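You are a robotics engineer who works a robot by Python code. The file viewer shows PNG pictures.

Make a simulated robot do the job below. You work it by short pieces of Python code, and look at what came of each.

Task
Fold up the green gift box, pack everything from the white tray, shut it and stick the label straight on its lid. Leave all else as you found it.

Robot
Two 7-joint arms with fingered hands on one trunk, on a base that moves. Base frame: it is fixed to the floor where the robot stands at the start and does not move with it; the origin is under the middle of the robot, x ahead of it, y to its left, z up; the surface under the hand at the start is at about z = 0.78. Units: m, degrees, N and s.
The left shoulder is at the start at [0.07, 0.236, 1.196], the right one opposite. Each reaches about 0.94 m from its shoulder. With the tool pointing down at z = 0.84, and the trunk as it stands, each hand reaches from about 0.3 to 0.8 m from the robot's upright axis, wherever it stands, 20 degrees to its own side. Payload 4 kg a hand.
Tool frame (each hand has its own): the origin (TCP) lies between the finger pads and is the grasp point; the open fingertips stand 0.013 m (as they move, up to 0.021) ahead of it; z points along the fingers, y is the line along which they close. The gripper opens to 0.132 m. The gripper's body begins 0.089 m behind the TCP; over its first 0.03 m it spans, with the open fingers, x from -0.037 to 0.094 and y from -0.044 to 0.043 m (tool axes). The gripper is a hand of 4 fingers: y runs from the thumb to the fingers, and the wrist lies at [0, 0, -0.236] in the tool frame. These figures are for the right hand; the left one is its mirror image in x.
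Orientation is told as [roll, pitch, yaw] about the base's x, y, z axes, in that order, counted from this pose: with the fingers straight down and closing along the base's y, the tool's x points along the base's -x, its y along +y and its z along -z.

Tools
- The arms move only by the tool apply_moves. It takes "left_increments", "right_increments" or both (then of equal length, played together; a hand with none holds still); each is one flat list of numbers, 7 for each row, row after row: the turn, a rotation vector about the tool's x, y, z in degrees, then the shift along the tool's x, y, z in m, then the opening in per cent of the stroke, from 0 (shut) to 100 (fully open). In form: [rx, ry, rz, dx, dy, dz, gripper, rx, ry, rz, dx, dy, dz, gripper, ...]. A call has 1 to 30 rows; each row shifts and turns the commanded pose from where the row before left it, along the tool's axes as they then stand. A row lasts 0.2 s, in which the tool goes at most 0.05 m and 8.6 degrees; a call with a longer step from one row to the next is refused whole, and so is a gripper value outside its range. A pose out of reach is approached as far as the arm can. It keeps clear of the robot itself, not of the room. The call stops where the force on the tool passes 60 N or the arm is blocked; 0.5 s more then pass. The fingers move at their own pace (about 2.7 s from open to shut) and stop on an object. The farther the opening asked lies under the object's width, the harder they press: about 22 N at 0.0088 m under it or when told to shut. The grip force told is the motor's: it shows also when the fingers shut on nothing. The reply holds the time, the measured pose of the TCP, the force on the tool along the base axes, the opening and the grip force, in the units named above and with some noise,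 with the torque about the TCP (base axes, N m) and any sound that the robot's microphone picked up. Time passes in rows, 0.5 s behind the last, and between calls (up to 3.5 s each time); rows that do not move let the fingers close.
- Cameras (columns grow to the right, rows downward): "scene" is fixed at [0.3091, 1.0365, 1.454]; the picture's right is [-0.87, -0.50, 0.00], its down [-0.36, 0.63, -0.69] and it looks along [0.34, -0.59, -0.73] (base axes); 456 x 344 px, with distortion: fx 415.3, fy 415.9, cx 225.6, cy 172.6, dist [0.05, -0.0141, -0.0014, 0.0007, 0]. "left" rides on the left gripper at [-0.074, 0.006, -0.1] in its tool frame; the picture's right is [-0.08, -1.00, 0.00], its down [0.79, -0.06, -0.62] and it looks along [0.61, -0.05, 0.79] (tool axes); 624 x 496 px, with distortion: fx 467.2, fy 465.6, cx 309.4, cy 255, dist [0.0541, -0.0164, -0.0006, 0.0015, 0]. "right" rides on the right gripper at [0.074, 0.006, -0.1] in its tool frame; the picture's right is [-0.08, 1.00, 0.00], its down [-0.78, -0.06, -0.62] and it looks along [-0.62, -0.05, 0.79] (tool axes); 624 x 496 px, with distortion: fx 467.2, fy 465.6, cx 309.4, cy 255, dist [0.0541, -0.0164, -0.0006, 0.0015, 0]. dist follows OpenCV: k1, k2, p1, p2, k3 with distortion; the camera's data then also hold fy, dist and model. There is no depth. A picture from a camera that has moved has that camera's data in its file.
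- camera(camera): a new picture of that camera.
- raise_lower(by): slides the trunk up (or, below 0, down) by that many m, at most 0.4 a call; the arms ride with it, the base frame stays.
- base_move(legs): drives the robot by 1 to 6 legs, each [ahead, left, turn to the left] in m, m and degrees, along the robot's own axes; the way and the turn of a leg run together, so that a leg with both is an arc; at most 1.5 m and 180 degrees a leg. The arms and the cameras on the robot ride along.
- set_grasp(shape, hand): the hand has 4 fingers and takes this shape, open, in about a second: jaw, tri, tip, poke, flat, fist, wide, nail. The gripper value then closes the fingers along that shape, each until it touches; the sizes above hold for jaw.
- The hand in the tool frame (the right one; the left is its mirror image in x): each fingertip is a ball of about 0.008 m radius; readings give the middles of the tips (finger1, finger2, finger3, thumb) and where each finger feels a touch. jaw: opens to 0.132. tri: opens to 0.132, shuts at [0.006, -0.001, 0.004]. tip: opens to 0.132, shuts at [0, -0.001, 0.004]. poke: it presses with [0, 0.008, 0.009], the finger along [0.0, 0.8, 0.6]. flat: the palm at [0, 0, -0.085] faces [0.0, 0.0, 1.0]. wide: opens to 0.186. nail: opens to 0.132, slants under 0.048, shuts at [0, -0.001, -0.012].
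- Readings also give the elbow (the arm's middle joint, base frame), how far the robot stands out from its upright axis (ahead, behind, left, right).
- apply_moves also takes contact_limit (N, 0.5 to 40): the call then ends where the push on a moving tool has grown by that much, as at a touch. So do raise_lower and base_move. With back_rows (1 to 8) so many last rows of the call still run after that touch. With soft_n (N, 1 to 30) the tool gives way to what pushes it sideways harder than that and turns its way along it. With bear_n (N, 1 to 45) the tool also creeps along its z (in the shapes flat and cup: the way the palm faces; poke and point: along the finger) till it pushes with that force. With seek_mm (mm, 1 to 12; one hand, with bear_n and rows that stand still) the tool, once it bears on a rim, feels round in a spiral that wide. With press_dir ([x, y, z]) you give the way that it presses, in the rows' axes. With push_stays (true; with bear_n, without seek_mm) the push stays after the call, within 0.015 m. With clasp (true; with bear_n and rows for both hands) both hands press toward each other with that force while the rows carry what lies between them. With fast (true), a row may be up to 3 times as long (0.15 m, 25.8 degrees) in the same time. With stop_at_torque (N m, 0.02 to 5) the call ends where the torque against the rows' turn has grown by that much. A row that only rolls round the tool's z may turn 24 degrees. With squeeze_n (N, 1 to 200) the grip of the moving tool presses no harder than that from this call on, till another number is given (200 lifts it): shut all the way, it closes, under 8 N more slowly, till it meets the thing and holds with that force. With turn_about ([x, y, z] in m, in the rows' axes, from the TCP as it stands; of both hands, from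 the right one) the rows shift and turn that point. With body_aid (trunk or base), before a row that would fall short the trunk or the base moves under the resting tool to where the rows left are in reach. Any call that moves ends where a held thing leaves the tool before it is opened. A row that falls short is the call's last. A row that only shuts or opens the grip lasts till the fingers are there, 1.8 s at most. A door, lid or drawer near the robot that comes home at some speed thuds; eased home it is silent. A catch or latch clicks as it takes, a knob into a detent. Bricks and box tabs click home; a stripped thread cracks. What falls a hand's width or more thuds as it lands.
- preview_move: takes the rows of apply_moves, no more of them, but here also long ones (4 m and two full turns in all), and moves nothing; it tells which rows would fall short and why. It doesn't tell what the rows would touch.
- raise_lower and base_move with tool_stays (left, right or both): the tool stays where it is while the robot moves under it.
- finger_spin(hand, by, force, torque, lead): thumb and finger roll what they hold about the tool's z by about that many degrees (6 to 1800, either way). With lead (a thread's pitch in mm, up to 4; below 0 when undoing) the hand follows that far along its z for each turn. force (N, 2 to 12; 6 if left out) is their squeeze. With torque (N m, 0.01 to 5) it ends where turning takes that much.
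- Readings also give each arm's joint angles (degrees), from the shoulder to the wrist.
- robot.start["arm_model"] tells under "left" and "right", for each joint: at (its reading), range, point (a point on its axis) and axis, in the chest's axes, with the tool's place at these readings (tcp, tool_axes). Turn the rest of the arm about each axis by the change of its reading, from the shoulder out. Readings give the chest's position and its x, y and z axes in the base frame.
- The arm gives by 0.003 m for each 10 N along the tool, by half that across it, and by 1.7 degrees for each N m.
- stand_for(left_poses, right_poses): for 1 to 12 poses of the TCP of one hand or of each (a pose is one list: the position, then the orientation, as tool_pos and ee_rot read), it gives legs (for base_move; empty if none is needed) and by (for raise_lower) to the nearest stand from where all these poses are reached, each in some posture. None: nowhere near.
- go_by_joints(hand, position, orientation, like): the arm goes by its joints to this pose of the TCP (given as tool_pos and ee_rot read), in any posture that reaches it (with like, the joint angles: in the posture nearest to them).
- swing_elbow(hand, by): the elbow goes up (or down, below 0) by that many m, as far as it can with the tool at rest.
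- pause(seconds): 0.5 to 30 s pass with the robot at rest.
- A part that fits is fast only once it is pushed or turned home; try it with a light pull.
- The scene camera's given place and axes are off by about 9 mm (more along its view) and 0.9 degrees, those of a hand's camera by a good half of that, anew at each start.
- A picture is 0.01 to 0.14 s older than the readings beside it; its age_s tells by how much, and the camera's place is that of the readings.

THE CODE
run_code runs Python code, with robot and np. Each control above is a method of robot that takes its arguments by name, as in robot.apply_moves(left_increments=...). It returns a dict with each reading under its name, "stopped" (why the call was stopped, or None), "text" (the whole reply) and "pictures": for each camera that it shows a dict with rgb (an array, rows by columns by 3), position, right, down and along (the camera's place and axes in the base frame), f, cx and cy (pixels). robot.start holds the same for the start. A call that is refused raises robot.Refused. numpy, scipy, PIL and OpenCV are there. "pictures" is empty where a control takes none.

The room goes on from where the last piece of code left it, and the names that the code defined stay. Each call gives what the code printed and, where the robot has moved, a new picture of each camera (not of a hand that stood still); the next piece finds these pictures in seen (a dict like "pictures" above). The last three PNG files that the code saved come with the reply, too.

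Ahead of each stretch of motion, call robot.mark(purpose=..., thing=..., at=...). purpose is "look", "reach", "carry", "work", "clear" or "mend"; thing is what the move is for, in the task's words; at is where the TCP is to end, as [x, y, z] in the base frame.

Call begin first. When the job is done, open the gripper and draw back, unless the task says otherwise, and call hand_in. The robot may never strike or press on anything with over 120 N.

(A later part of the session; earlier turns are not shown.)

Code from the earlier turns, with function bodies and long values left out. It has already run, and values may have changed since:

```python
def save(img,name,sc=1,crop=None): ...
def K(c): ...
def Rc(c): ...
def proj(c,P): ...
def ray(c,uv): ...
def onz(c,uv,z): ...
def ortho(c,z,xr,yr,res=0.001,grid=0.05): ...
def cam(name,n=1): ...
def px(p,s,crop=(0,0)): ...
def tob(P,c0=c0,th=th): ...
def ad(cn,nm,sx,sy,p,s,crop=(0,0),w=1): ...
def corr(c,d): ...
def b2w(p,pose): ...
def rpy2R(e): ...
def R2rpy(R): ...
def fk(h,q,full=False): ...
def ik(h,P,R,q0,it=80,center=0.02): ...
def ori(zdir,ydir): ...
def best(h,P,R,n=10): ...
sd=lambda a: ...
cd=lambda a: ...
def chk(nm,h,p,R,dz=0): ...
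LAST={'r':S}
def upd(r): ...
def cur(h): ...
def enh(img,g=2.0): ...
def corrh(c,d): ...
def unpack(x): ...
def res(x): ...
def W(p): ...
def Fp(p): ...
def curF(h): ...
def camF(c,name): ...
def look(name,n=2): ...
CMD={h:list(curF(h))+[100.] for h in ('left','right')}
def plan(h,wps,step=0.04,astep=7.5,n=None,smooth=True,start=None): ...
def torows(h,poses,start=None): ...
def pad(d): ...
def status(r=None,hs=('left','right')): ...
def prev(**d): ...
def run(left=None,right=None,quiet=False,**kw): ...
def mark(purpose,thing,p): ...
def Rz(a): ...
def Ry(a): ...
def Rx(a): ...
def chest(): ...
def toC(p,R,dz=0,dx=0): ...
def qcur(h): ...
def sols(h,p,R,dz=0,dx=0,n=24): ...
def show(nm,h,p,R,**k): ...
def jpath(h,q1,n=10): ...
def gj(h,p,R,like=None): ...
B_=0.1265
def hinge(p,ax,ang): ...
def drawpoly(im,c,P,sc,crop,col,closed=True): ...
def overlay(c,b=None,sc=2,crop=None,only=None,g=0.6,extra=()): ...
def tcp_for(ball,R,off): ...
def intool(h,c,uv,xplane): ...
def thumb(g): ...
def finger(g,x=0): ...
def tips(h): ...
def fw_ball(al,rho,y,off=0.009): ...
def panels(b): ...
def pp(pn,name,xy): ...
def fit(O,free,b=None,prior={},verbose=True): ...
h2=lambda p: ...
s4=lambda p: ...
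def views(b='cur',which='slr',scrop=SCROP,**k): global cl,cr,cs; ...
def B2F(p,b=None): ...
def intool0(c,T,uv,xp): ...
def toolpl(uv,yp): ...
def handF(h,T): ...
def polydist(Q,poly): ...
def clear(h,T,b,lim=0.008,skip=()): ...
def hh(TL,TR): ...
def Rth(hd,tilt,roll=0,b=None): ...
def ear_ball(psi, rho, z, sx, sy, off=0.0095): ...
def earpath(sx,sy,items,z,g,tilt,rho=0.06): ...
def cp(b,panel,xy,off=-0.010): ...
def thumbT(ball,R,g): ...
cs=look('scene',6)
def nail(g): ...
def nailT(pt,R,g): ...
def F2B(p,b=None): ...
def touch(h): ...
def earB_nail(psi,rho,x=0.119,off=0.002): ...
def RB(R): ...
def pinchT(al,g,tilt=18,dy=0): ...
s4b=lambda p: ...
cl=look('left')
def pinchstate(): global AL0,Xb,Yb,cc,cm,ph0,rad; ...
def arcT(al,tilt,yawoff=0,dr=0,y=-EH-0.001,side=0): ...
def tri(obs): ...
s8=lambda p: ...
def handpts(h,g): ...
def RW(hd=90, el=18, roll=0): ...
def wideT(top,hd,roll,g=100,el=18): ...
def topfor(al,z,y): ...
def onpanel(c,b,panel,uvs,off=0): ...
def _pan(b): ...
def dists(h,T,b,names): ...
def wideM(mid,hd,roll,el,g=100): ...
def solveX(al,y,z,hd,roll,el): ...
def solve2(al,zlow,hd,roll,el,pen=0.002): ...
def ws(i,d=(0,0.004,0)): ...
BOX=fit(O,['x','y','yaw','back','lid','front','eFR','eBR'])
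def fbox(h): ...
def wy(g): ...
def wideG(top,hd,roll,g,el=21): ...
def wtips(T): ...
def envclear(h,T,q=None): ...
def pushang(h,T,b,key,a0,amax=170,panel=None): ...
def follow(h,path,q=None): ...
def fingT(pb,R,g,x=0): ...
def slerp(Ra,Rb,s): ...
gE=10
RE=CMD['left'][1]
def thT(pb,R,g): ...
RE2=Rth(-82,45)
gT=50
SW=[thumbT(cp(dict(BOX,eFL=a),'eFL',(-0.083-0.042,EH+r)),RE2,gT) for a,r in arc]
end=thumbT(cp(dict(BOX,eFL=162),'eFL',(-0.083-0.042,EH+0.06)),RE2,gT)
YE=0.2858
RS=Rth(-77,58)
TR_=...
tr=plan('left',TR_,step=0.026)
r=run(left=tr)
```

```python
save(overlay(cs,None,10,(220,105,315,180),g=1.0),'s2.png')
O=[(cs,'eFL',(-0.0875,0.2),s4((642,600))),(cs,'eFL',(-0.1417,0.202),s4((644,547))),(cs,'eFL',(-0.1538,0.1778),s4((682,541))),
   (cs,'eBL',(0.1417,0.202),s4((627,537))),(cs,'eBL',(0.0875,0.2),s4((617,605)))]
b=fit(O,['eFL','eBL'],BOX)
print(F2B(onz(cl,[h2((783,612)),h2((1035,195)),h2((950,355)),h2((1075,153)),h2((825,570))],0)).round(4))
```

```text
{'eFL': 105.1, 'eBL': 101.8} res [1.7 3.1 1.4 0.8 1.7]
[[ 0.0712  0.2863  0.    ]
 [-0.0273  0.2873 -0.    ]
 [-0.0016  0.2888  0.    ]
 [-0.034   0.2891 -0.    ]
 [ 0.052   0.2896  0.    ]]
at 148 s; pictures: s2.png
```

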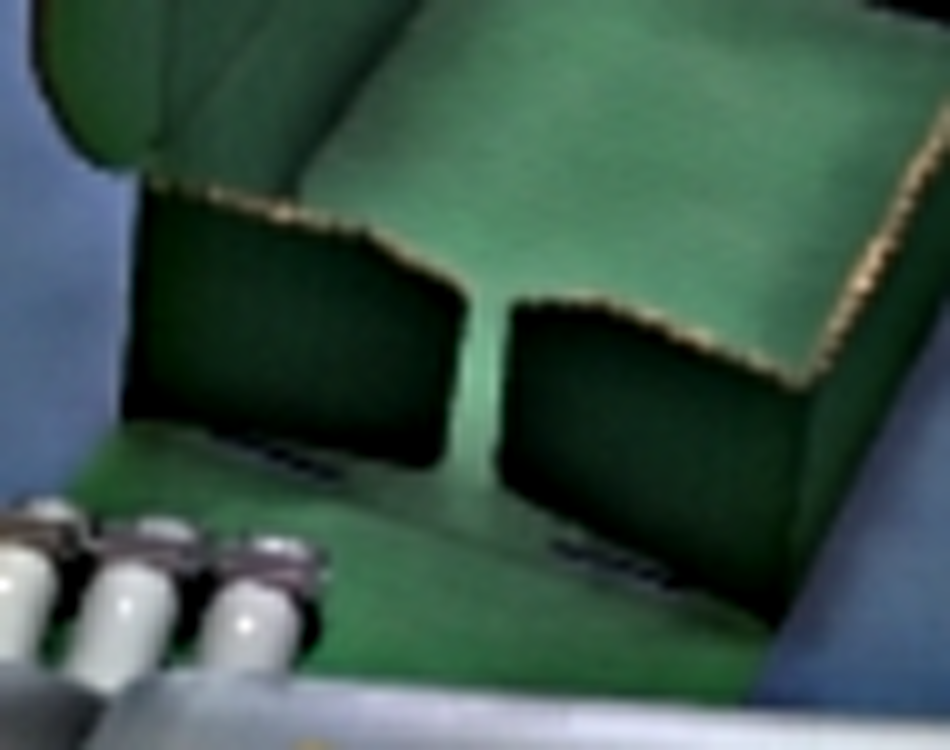

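```python
BOX.update(eFL=106,eBL=102); YE=0.2868
mark('work','left side wall of the gift box',nailT(B2F((0,YE-0.005,-0.002)),RS,50)[0])
r=run(left=plan('left',[nailT(B2F((0,YE+0.008,-0.007)),RS,50)],step=0.002),contact_limit=2.5,quiet=True)
p,R=curF('left'); n0=F2B(p+R@nail(50)); print(r['stopped'],n0.round(4),fbox('left'),r['left_touch'])
CMD['left']=[p,RS,50]
r=run(left=plan('left',[nailT(B2F((0,YE-0.0055,n0[2]-0.0003)),RS,50)],step=0.003),contact_limit=8)
p,R=curF('left'); print(F2B(p+R@nail(50)).round(4),F2B(tips('left')[3]).round(4),fbox('left'),fbox('right'),r['left_fingertips'][3])
views(BOX,'l')
```

```text
stopped in row 8 (left hand): the force on the tool changed by as much as was asked; the commanded pose now lies on the row's line, as far along as the tool got [ 0.0011  0.2959 -0.0034] [ 0.5 -0.3  0.8] [None, None, None, [0.0016, -0.0482, 0.0118]]
left p [0.042  0.2772 0.0446] err [0. 0. 0.] 0.0deg F [-0.2  1.3  2. ] w 0.0659 gf 0.0 q [64, 59, -78, 71, -60, 47, 18]
right p [-0.0282 -0.095   0.0362] err [-0.0012  0.0006  0.0046] 1.1deg F [-0.3 -0.8 -0.3] w 0.1711 gf 22.0 q [18, 51, -36, 101, -44, 23, 121]
t 151.9 stopped stopped in row 5 (left hand): the force on the tool changed by as much as was asked; the commanded pose now lies on the row's line, as far along as the tool got ['left_touch: [-, -, -, [-0.0005, -0.0475, 0.0132]]', 'right_touch: [[0.0249, 0.0798, -0.0235], [-0.0006, 0.0799, -0.0164], [-0.0228, 0.0799, -0.0081], [0.0004, -0.0864, -0.0165]]', "left joints allow a turn about the tool's z of: [230.0, -170.0]", "stopped in row 5 (left hand): the force on the tool changed by as much as was asked; the commanded pose now lies on the row's line, as far along as the tool got"]
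[ 0.0011  0.2844 -0.0029] [-0.0003  0.2908  0.0056] [-0.4  1.2  2. ] [-0.2 -0.9 -0.3] [0.0001, -0.0434, 0.0044]
at 152 s; pictures: scene, left, l.png
```

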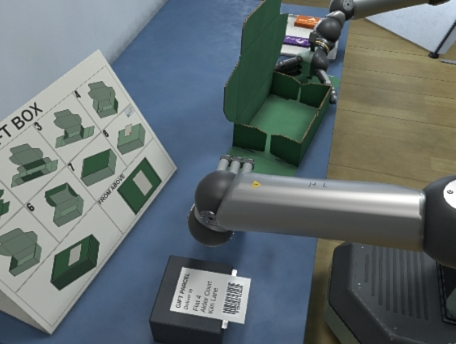

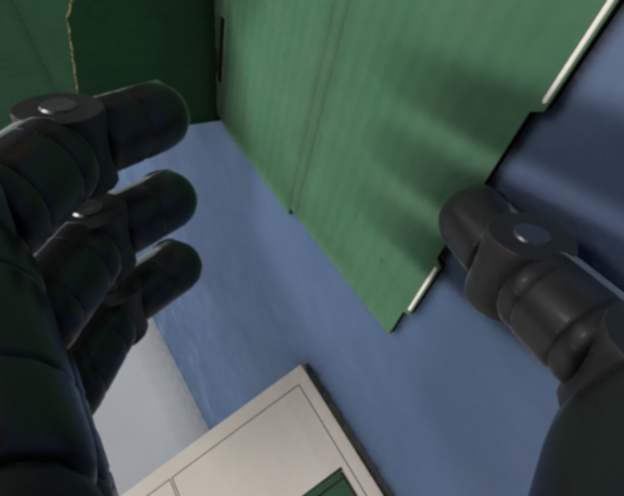

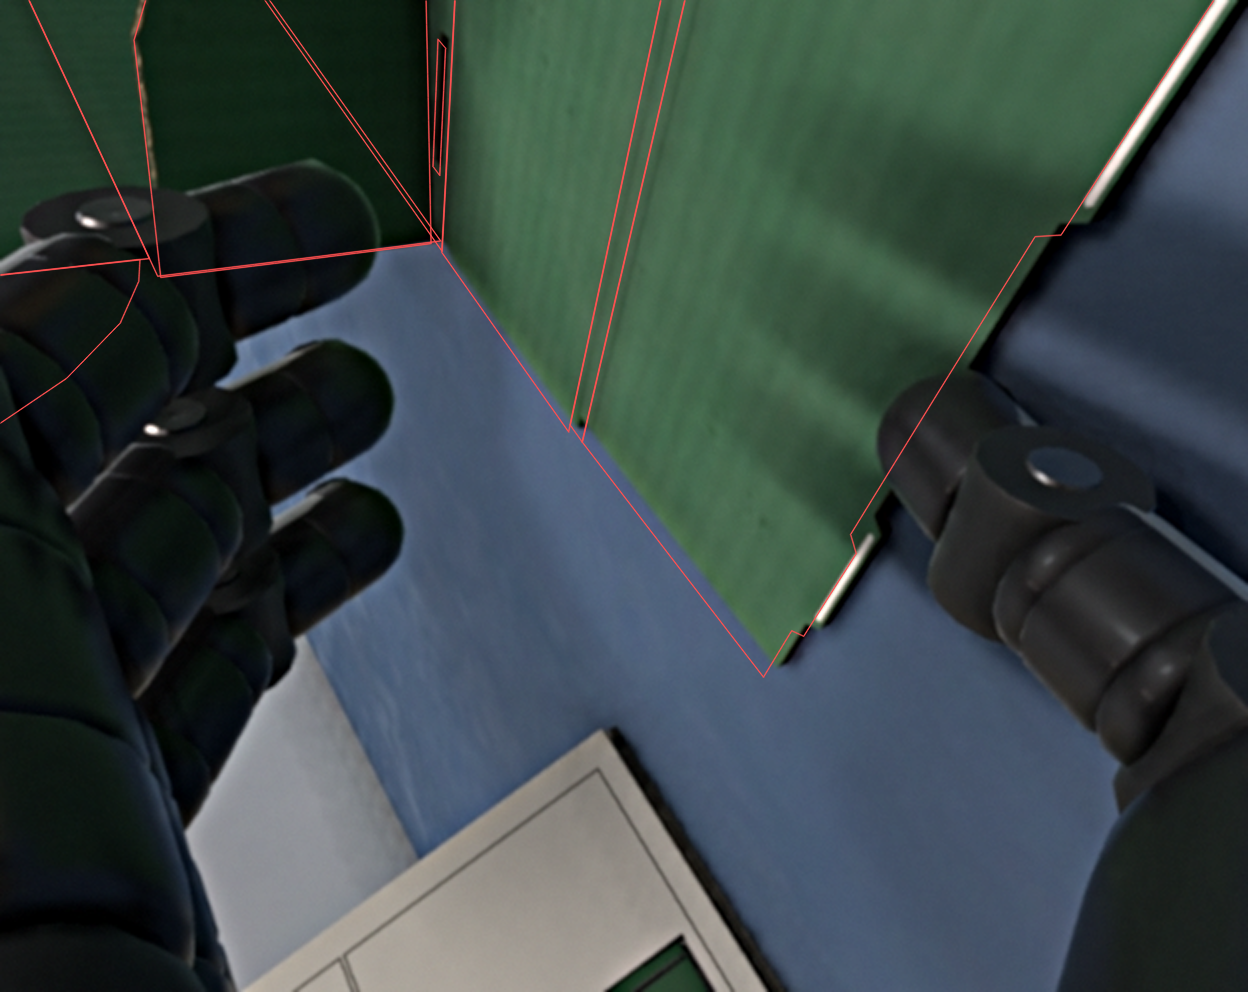

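```python
pr,Rr=curF('right'); CMD['right']=[pr,CMD['right'][1],0]
CMD['left']=[curF('left')[0],RS,50]
def sidept(side,a,rho,off=-0.003,x=0.0):
    return B2F((x,side*(B_+rho*cd(a)-off*sd(a)),rho*sd(a)+off*cd(a)))
rho0=YE-B_
L=[nailT(sidept(1,0,rho0-0.0045,-0.0033),RS,50),nailT(sidept(1,0.3,rho0-0.0055,-0.0033),RS,50)]
L+=[nailT(sidept(1,a,rho0-0.0055),Rth(-77,58+a*0.1),50) for a in (1.5,3,5,8,11,15,20,25,30)]
Rr=CMD['right'][1]
r=run(left=L,right=[(pr-[0,0,0.0015],Rr,0),(pr-[0,0,0.003],Rr,0)])
p,R=curF('left'); print(F2B(p+R@nail(50)).round(4),fbox('left'),fbox('right'),r['left_fingertips'][3])
views(dict(BOX,sL=30))
```

```text
left p [0.0367 0.2611 0.1217] err [-0.0002  0.0028 -0.0013] 0.3deg F [-0.7  0.2 -0.1] w 0.0643 gf 0.0 q [65, 64, -70, 81, -62, 47, 26]
right p [-0.0278 -0.0954  0.0358] err [ 0.0004 -0.0003  0.0026] 1.2deg F [-0.4 -1.5  6.8] w 0.17 gf 21.5 q [18, 51, -36, 101, -44, 23, 121]
t 154.5 stopped None ['right_touch: [[0.0243, 0.0807, -0.0232], [-0.0004, 0.08, -0.015], [-0.0234, 0.0794, -0.0088], [0.0005, -0.0855, -0.0173]]', "left joints allow a turn about the tool's z of: [230.0, -150.0]", "right joints allow a turn about the tool's z of: [60.0, -310.0]"]
[-0.0008  0.265   0.0736] [-0.7  0.1 -0.1] [-0.1 -1.6  6.8] [-0.0004, -0.0425, 0.0026]
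at 155 s; pictures: scene, left, s.png, l.png, r.png
```

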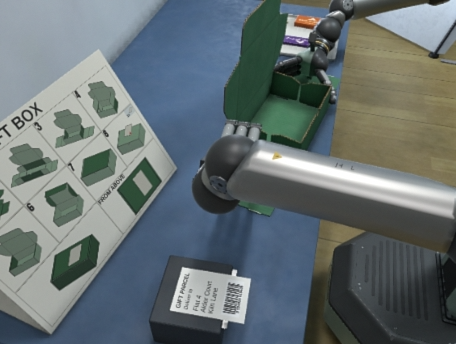

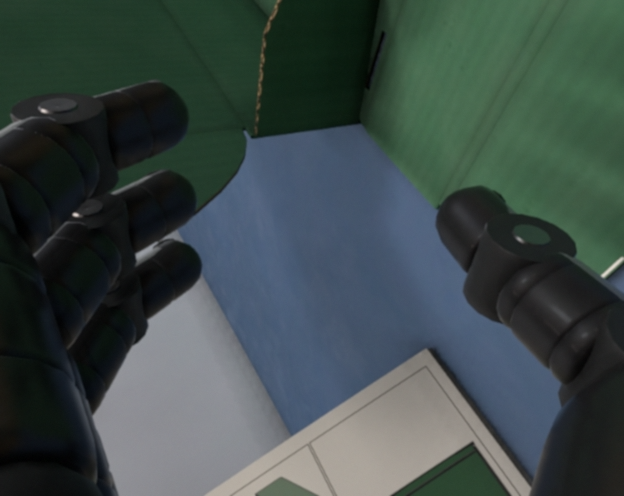

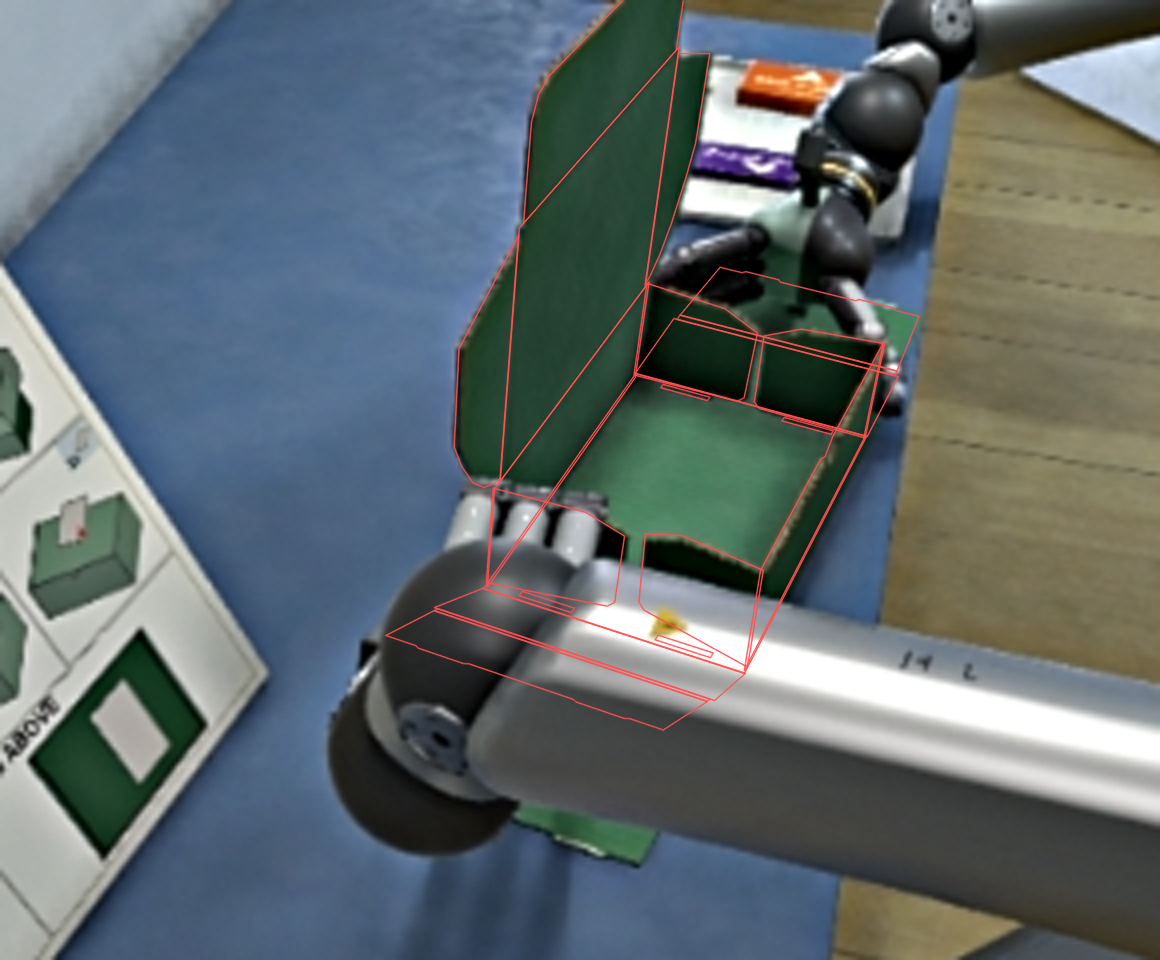

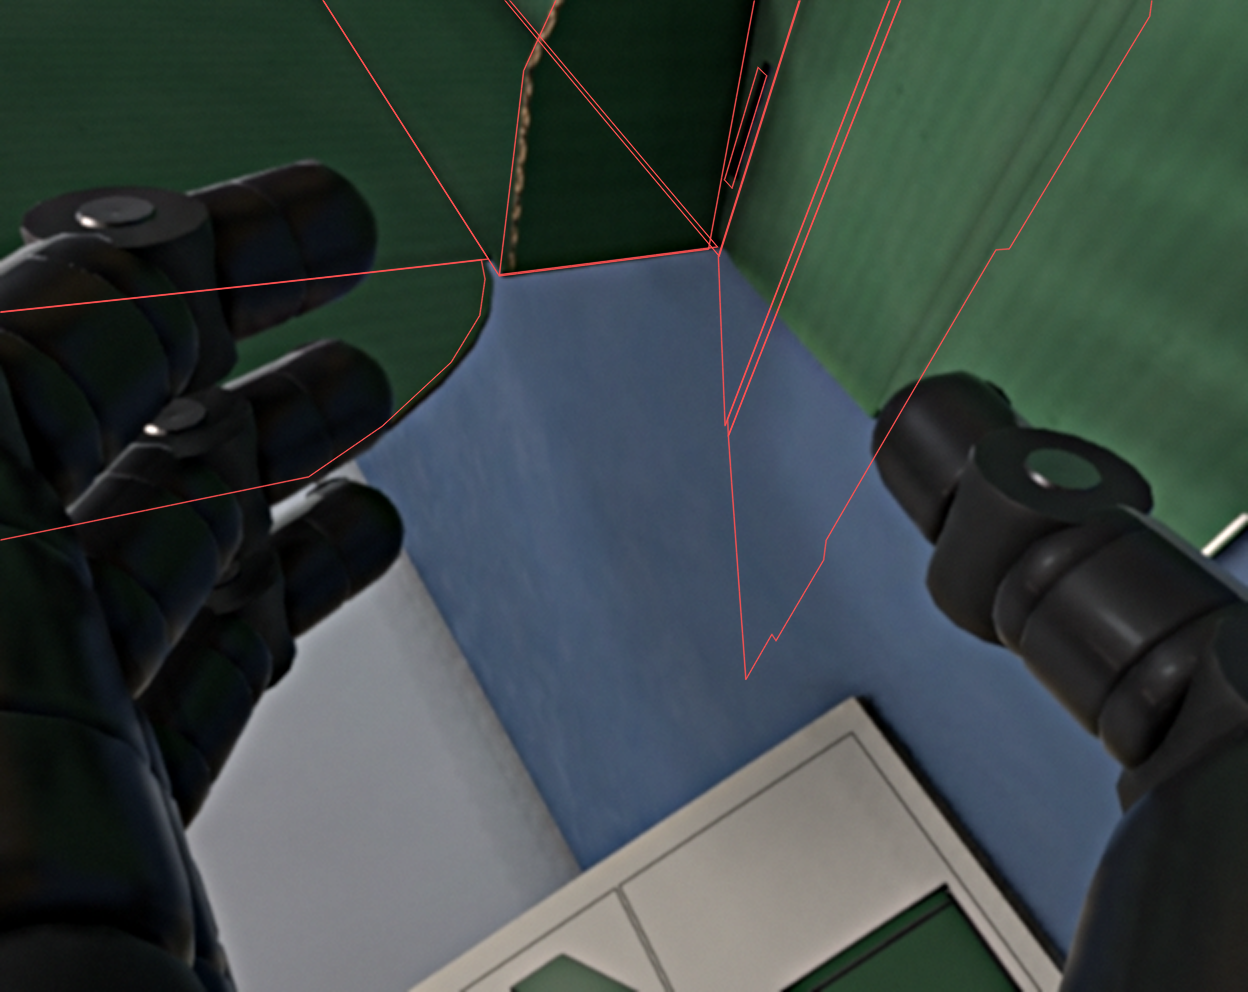

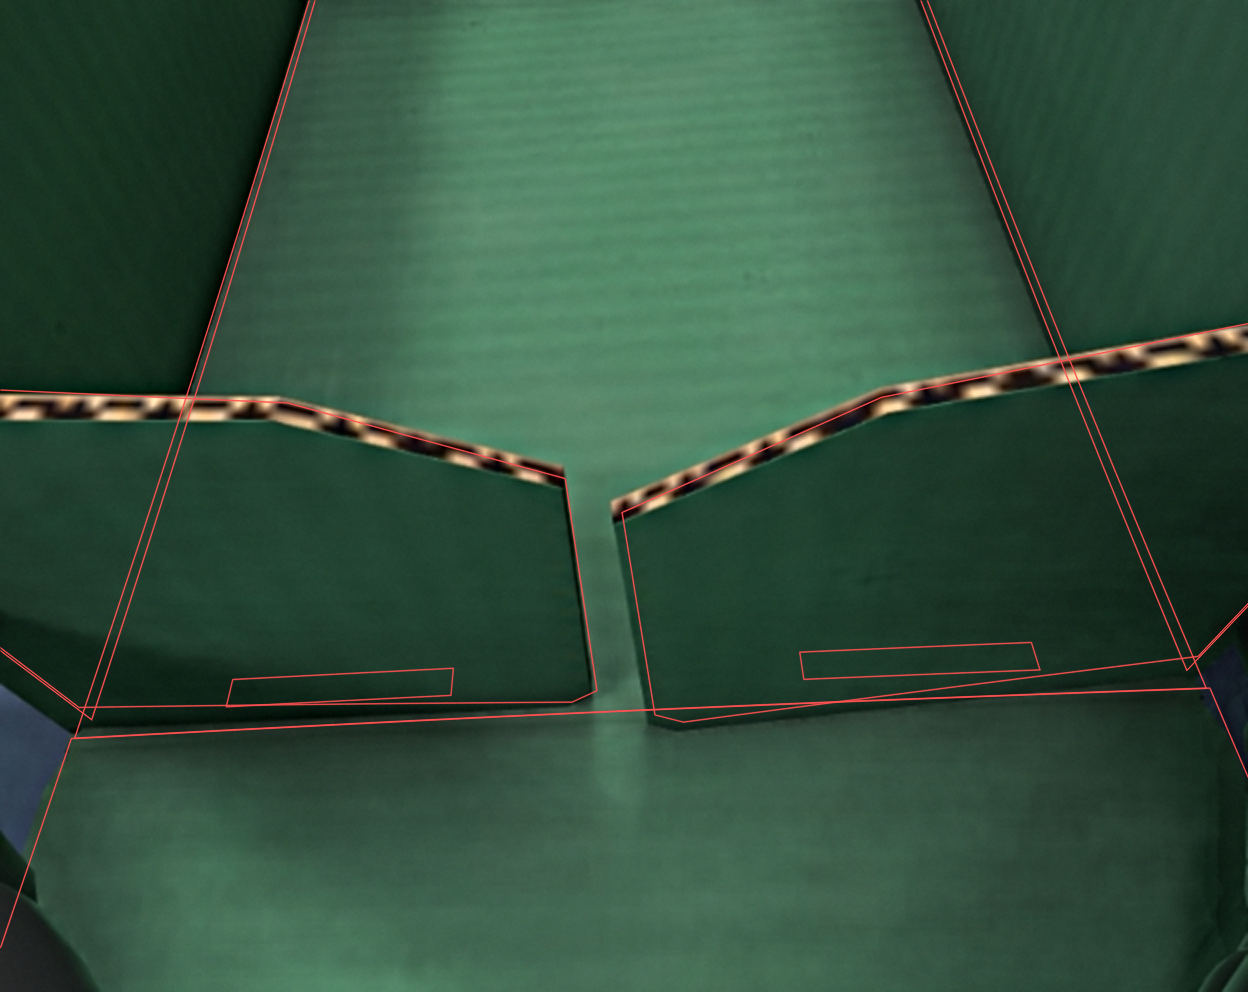

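```python
CMD['left']=[curF('left')[0],CMD['left'][1],50]
mark('mend','left side wall of the gift box',nailT(B2F((0,YE-0.005,-0.002)),RS,50)[0])
A=plan('left',[nailT(B2F((0,YE+0.004,0.03)),RS,50),nailT(B2F((0,YE+0.009,0.006)),RS,50)],step=0.016)
A+=[nailT(B2F((0,y,z)),RS,50) for y,z in ((YE+0.009,0.002),(YE+0.008,-0.001),(YE+0.006,-0.0028),(YE+0.004,-0.003))]
r=run(left=A,quiet=True); p,R=curF('left'); print(F2B(p+R@nail(50)).round(4),fbox('left'),fbox('right'),r['left_touch'][3])
r=run(left=[nailT(B2F((0,y,-0.003)),RS,50) for y in (YE+0.002,YE,YE-0.002,YE-0.004,YE-0.006)],quiet=True); p,R=curF('left'); print(F2B(p+R@nail(50)).round(4),fbox('left'),fbox('right'),r['left_touch'][3],r['left_fingertips'][3])
views(BOX,'l')
```

```text
Traceback (most recent call last):
  File "code84", line 5, in <module>
    r=run(left=A,quiet=True); p,R=curF('left'); print(F2B(p+R@nail(50)).round(4),fbox('left'),fbox('right'),r['left_touch'][3])
                                                                                                            ~^^^^^^^^^^^^^^
KeyError: 'left_touch'
at 157 s; pictures: scene, left
```

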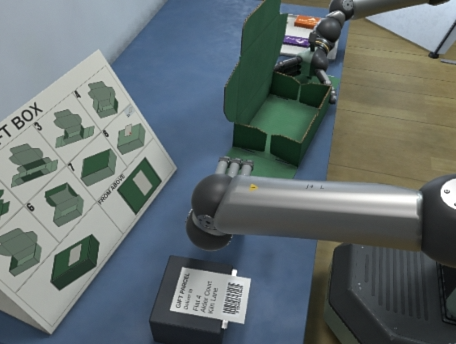

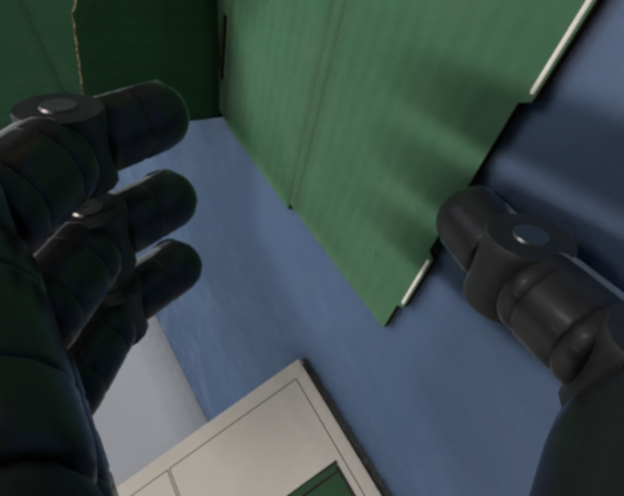

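```python
def nl(h,g=50):
    p,R=curF(h); r=LAST['r']; tb=np.array(r[h+'_fingertips'][3]); t=r.get(h+'_touch')
    print('nail',F2B(p+R@(tb+[0,-0.004,0.0105])).round(4),'cmd',F2B(CMD[h][0]+CMD[h][1]@nail(g)).round(4),'ball',F2B(p+R@tb).round(4),'tb',tb,'touch',None if not t or t[3] is None else F2B(p+R@np.array(t[3])).round(4),'FL',fbox('left'),'FR',fbox('right'))
nl('left')
cl=look('left',3); save(overlay(cl,None,4,(380,60,600,330),g=1.0),'l.png')
```

```text
nail [-0.0011  0.2904 -0.0012] cmd [ 0.      0.2908 -0.003 ] ball [-0.0026  0.2971  0.0077] tb [-0.0004 -0.0425  0.0026] touch None FL [-0.5 -0.9  0.8] FR [-1.6 -1.1  5.4]
at 157 s; pictures: l.png
```

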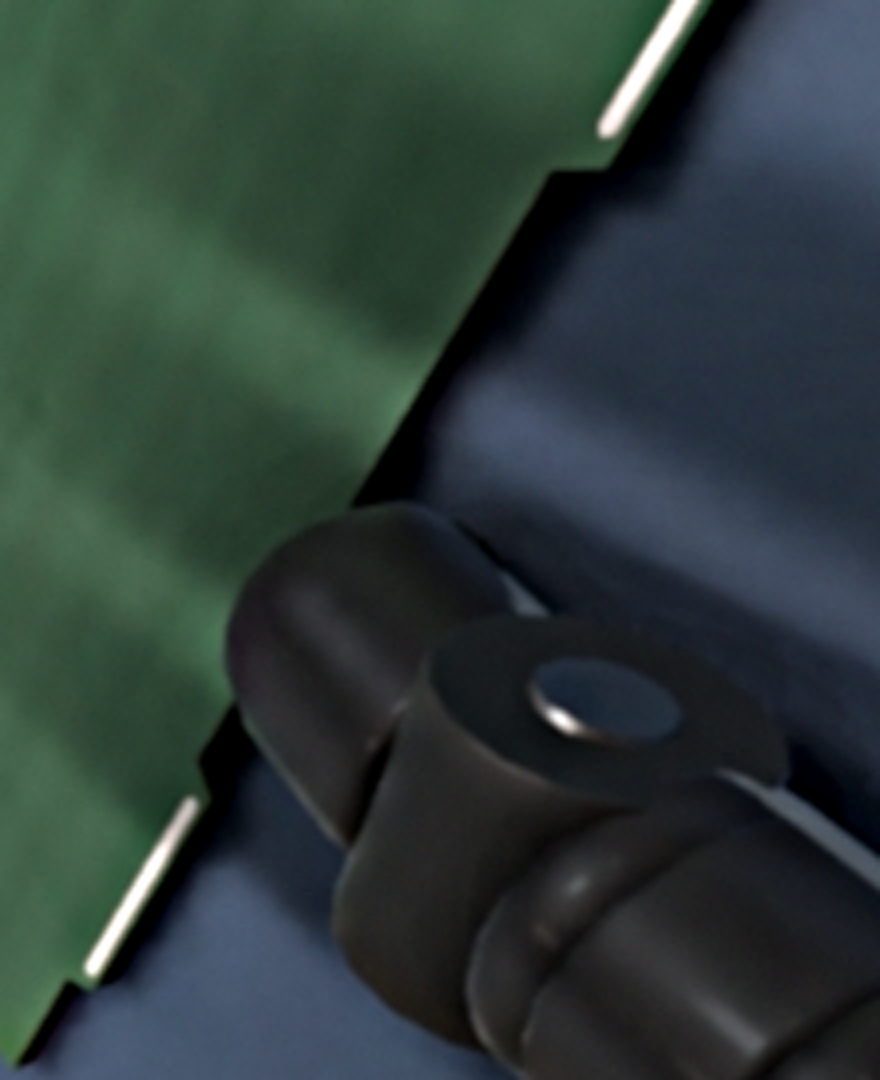

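```python
r=run(left=[nailT(B2F((0,y,z)),RS,50) for y,z in ((YE+0.0035,-0.0045),(YE+0.002,-0.0052),(YE,-0.005),(YE-0.002,-0.0048),(YE-0.004,-0.0044),(YE-0.006,-0.004))],quiet=True); nl('left')
cl=look('left',3); save(overlay(cl,None,4,(380,60,600,330),g=1.0),'l.png')
```

```text
nail [-0.0007  0.2852 -0.0027] cmd [ 0.      0.2808 -0.004 ] ball [-0.0023  0.2917  0.0062] tb [ 0.0001 -0.0442  0.004 ] touch [-0.0026  0.2861 -0.0019] FL [-1.   7.3  4.8] FR [-0.3 -2.6  5.9]
at 158 s; pictures: scene, left, l.png
```

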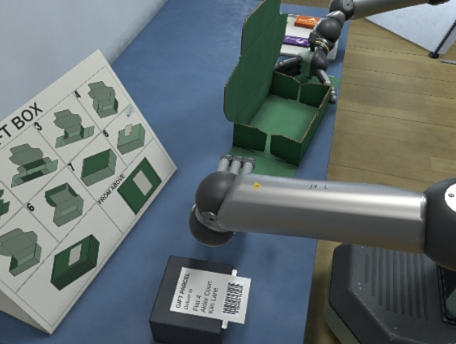

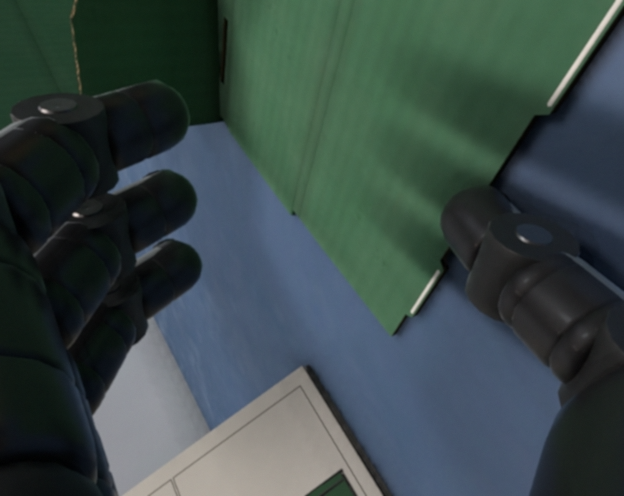

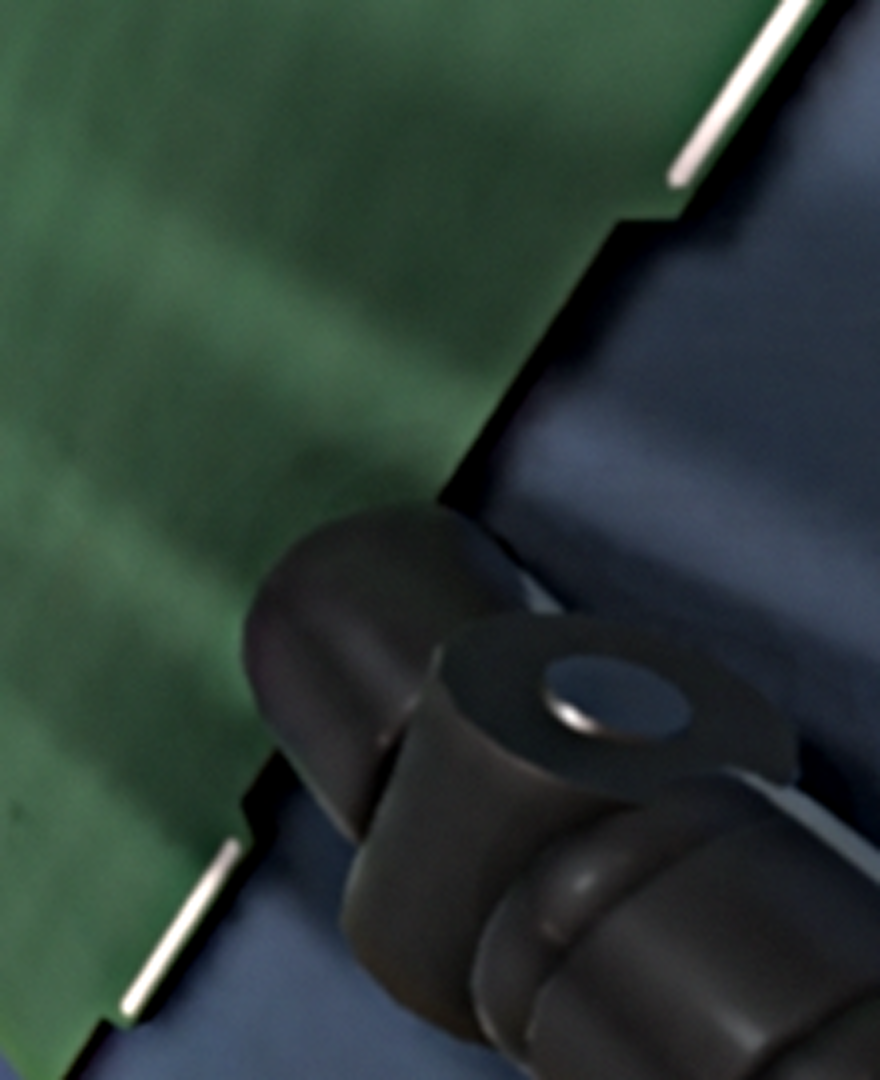

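```python
mark('work','left side wall of the gift box',nailT(sidept(1,90,0.148),RS,50)[0])
L=[nailT(sidept(1,a,rho0-d,-0.0038),Rth(-77,58+a*0.1),50) for a,d in ((0,0.007),(0.4,0.0078),(1,0.008),(2,0.008),(3.5,0.008),(5.5,0.008),(8,0.008))]
r=run(left=L,quiet=True); nl('left')
views(dict(BOX,sL=8),'l')
```

```text
nail [-0.0004  0.2796  0.0169] cmd [-0.      0.2778  0.0174] ball [-0.0019  0.2863  0.0258] tb [ 0.0005 -0.0432  0.0044] touch [-0.0043  0.2805  0.018 ] FL [-1.   8.1  0.5] FR [ 0.1 -6.3  6.2]
at 160 s; pictures: scene, left, l.png
```

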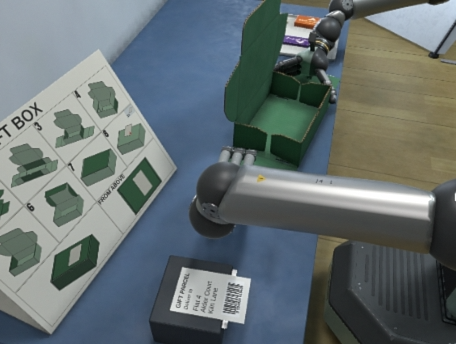

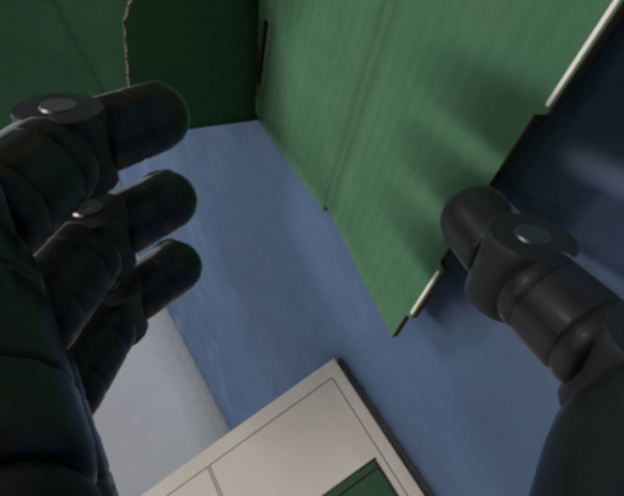

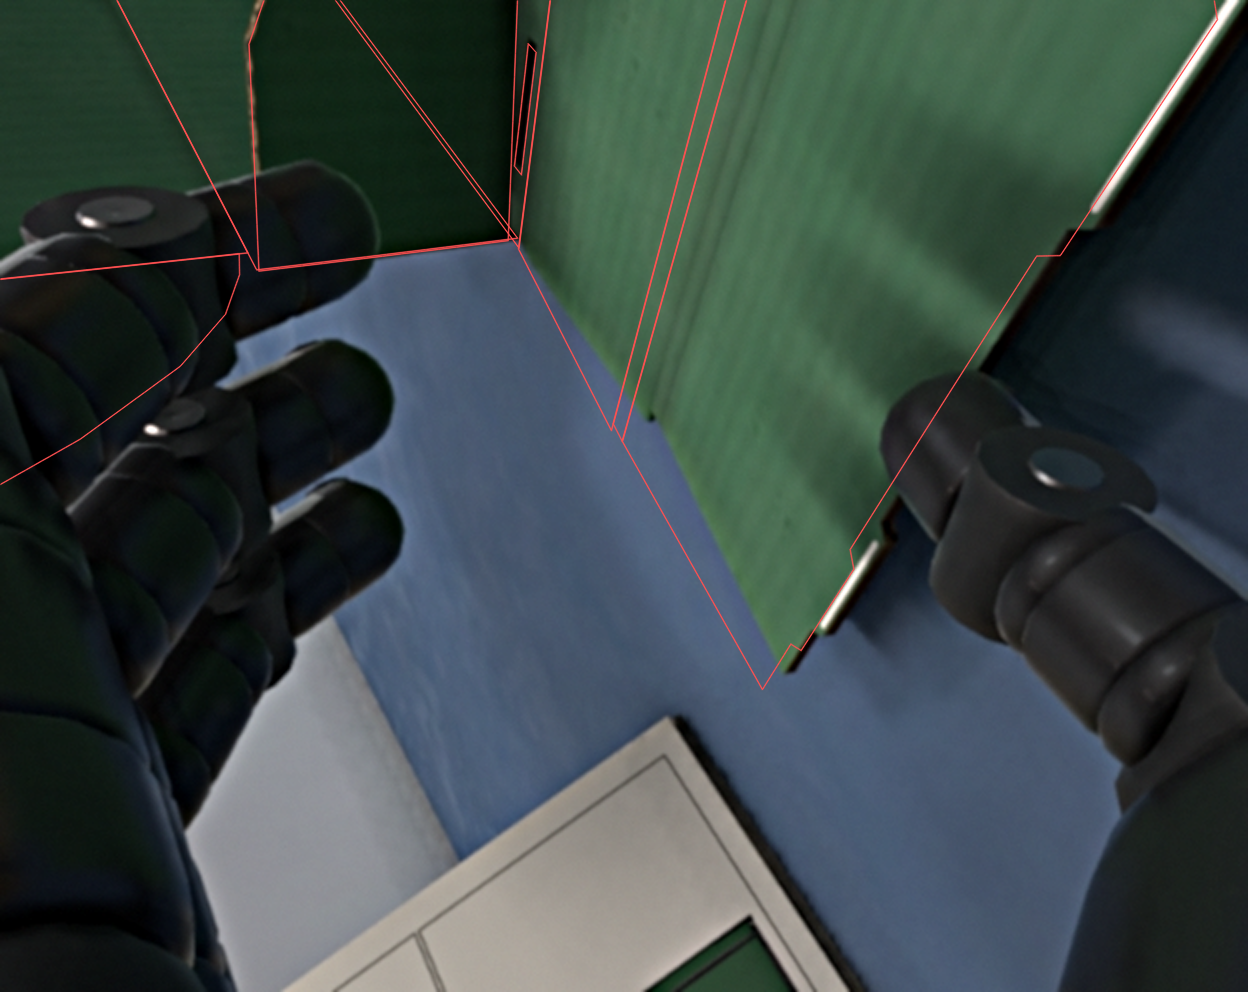

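```python
L=[nailT(sidept(1,a,rho0-np.interp(a,[8,30,60],[0.008,0.0085,0.010]),-0.0038),Rth(-77,58+a*0.14),50) for a in (11,15,20,25,30,35,40,45,50,54,57)]
r=run(left=L); nl('left')
views(dict(BOX,sL=48,mL=12,iL=10))
```

```text
left p [0.0261 0.2125 0.175 ] err [-0.0015 -0.0004  0.002 ] 0.2deg F [1.  1.8 1.4] w 0.0647 gf 0.1 q [60, 65, -62, 91, -56, 46, 38]
right p [-0.0279 -0.0946  0.0345] err [0.0003 0.0004 0.0013] 1.2deg F [-0.7 -3.8  6.2] w 0.1704 gf 21.7 q [19, 51, -36, 100, -45, 24, 121]
t 162.4 stopped None ['left_touch: [-, -, -, [-0.0029, -0.0455, 0.0125]]', 'right_touch: [[0.0247, 0.0796, -0.0224], [-0.0004, 0.0804, -0.015], [-0.023, 0.0796, -0.0078], [0.0003, -0.0846, -0.0171]]', "left joints allow a turn about the tool's z of: [240.0, -140.0]"]
nail [-0.0011  0.2106  0.1264] cmd [0.     0.2116 0.1241] ball [-0.0029  0.2184  0.1343] tb [ 0.0003 -0.0426  0.0043] touch [-0.0046  0.2115  0.1283] FL [0.7 2.  1.4] FR [-0.  -3.9  6.2]
at 162 s; pictures: scene, left, s.png, l.png, r.png
```

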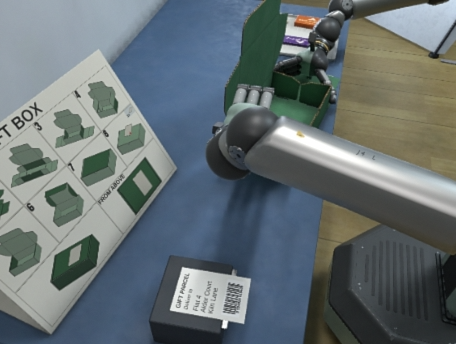

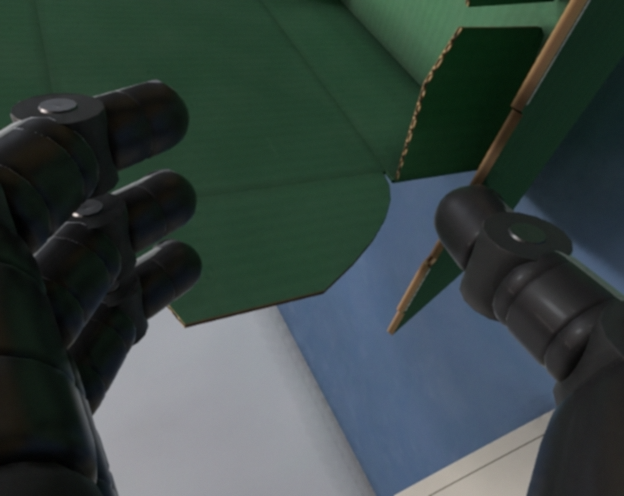

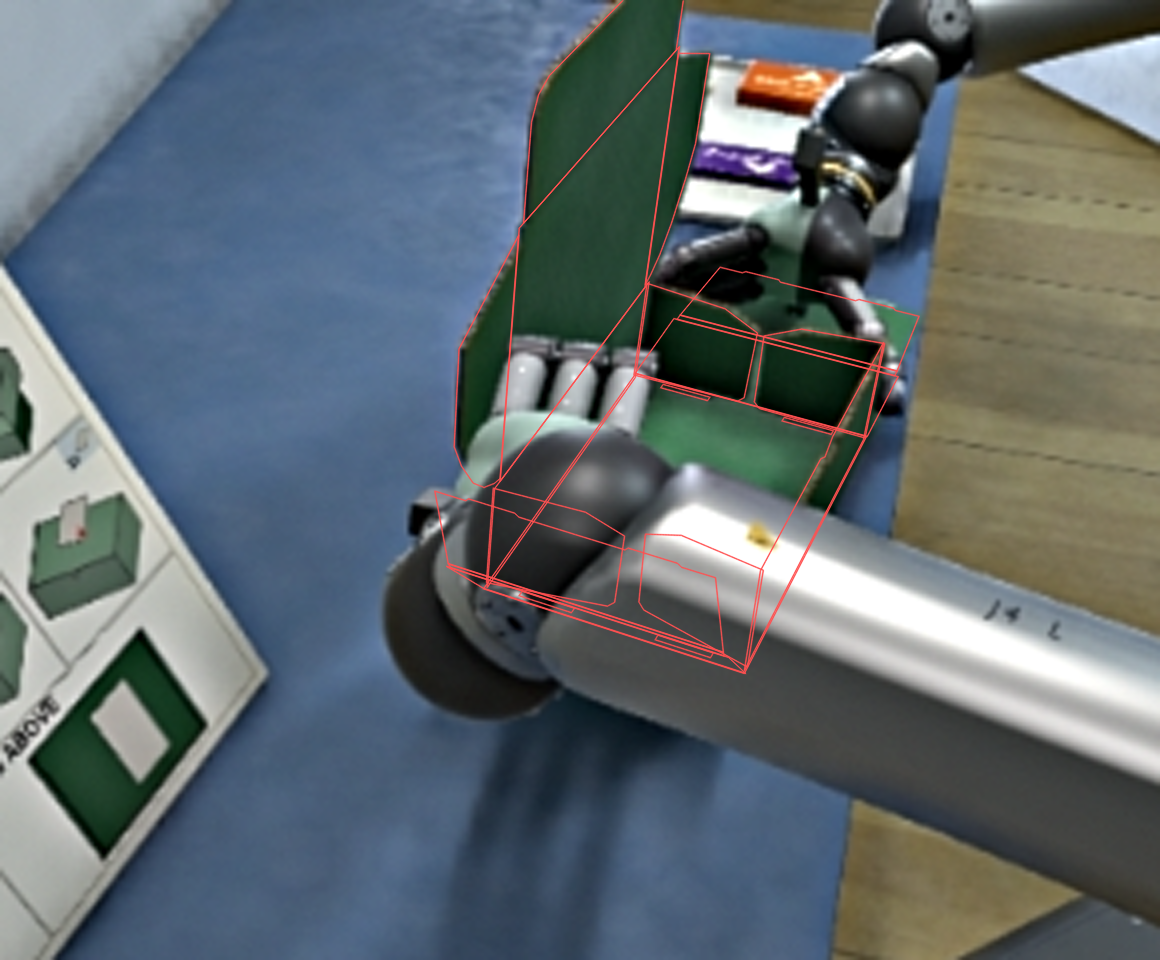

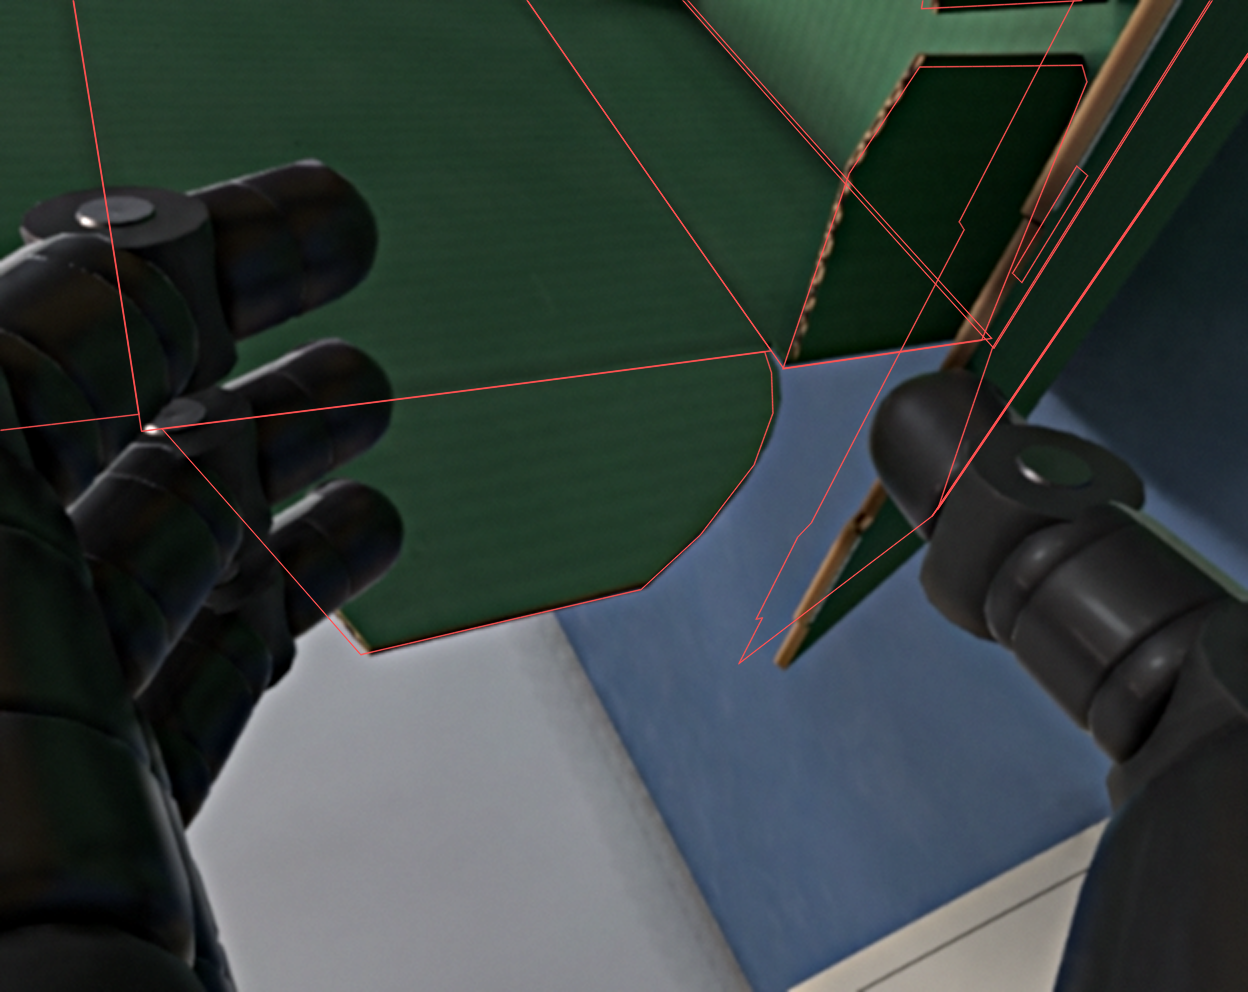

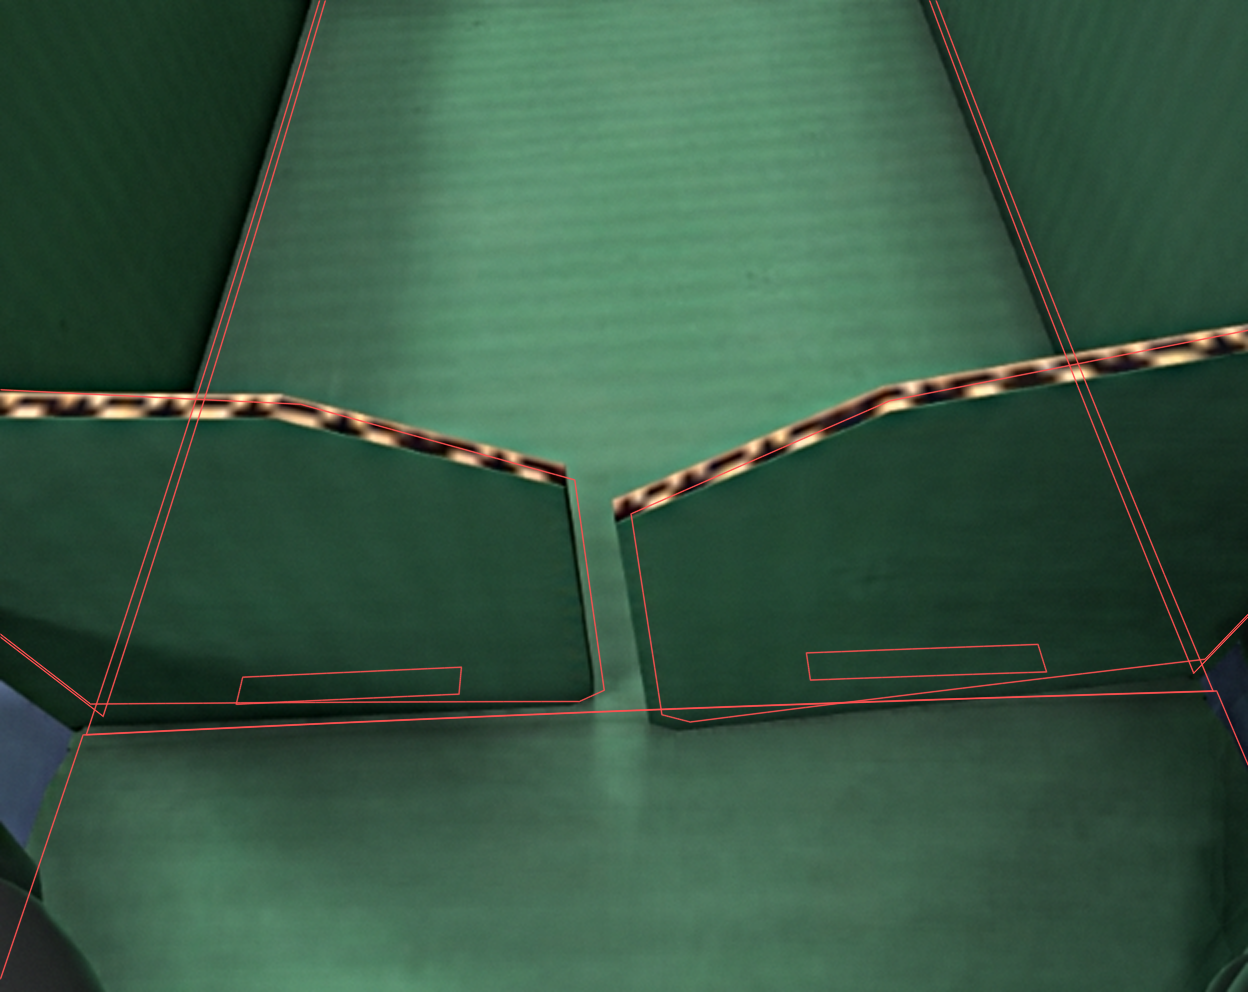

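```python
def arcT(a,rho,t,g=50,hd=-77,side=1): return nailT(sidept(side,a,rho,-0.0038),Rth(hd,t),g)
r=run(left=[arcT(a,rh,t) for a,rh,t in ((60,0.150,67),(64,0.1495,68.5),(68,0.149,70),(71,0.1485,71),(74,0.148,72))],quiet=True); nl('left')
if np.linalg.norm(fbox('left'))<5 and LAST['r'].get('left_touch'):
    r=run(left=[arcT(a,rh,t) for a,rh,t in ((77,0.147,72),(81,0.145,72),(85,0.143,71),(89,0.1415,69),(93,0.1405,66),(97,0.140,63),(100,0.1395,60))]); nl('left')
views(dict(BOX,sL=82,mL=18,iL=16))
```

```text
nail [-0.0013  0.172   0.1433] cmd [0.     0.1709 0.1412] ball [-0.0033  0.1805  0.1504] tb [-0.0004 -0.0431  0.0026] touch [-0.0036  0.1721  0.1492] FL [0.9 1.2 0.1] FR [ 0.3 -3.2  5.4]
left p [0.0089 0.1039 0.1877] err [-0.0001  0.0001  0.0017] 0.1deg F [ 0.4  2.4 -0.7] w 0.0657 gf 0.1 q [60, 58, -58, 105, -55, 28, 53]
right p [-0.0277 -0.0944  0.0345] err [0.0005 0.0006 0.0013] 1.2deg F [-0.4 -2.1  5.9] w 0.1704 gf 21.8 q [18, 51, -36, 100, -45, 24, 121]
t 165.6 stopped None ['left_touch: [-, -, -, [-0.0064, -0.0495, 0.0127]]', 'right_touch: [[0.0238, 0.0798, -0.0225], [-0.0005, 0.0801, -0.0148], [-0.023, 0.08, -0.0078], [-0.0001, -0.0854, -0.0159]]', "left joints allow a turn about the tool's z of: [230.0, -120.0]"]
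nail [-0.0007  0.1076  0.1397] cmd [0.    0.106 0.138] ball [-0.0023  0.1145  0.1484] tb [-0.0002 -0.0439  0.0026] touch [-0.007   0.1073  0.1385] FL [-0.   2.4 -0.7] FR [-0.1 -2.1  5.9]
at 166 s; pictures: scene, left, s.png, l.png, r.png
```

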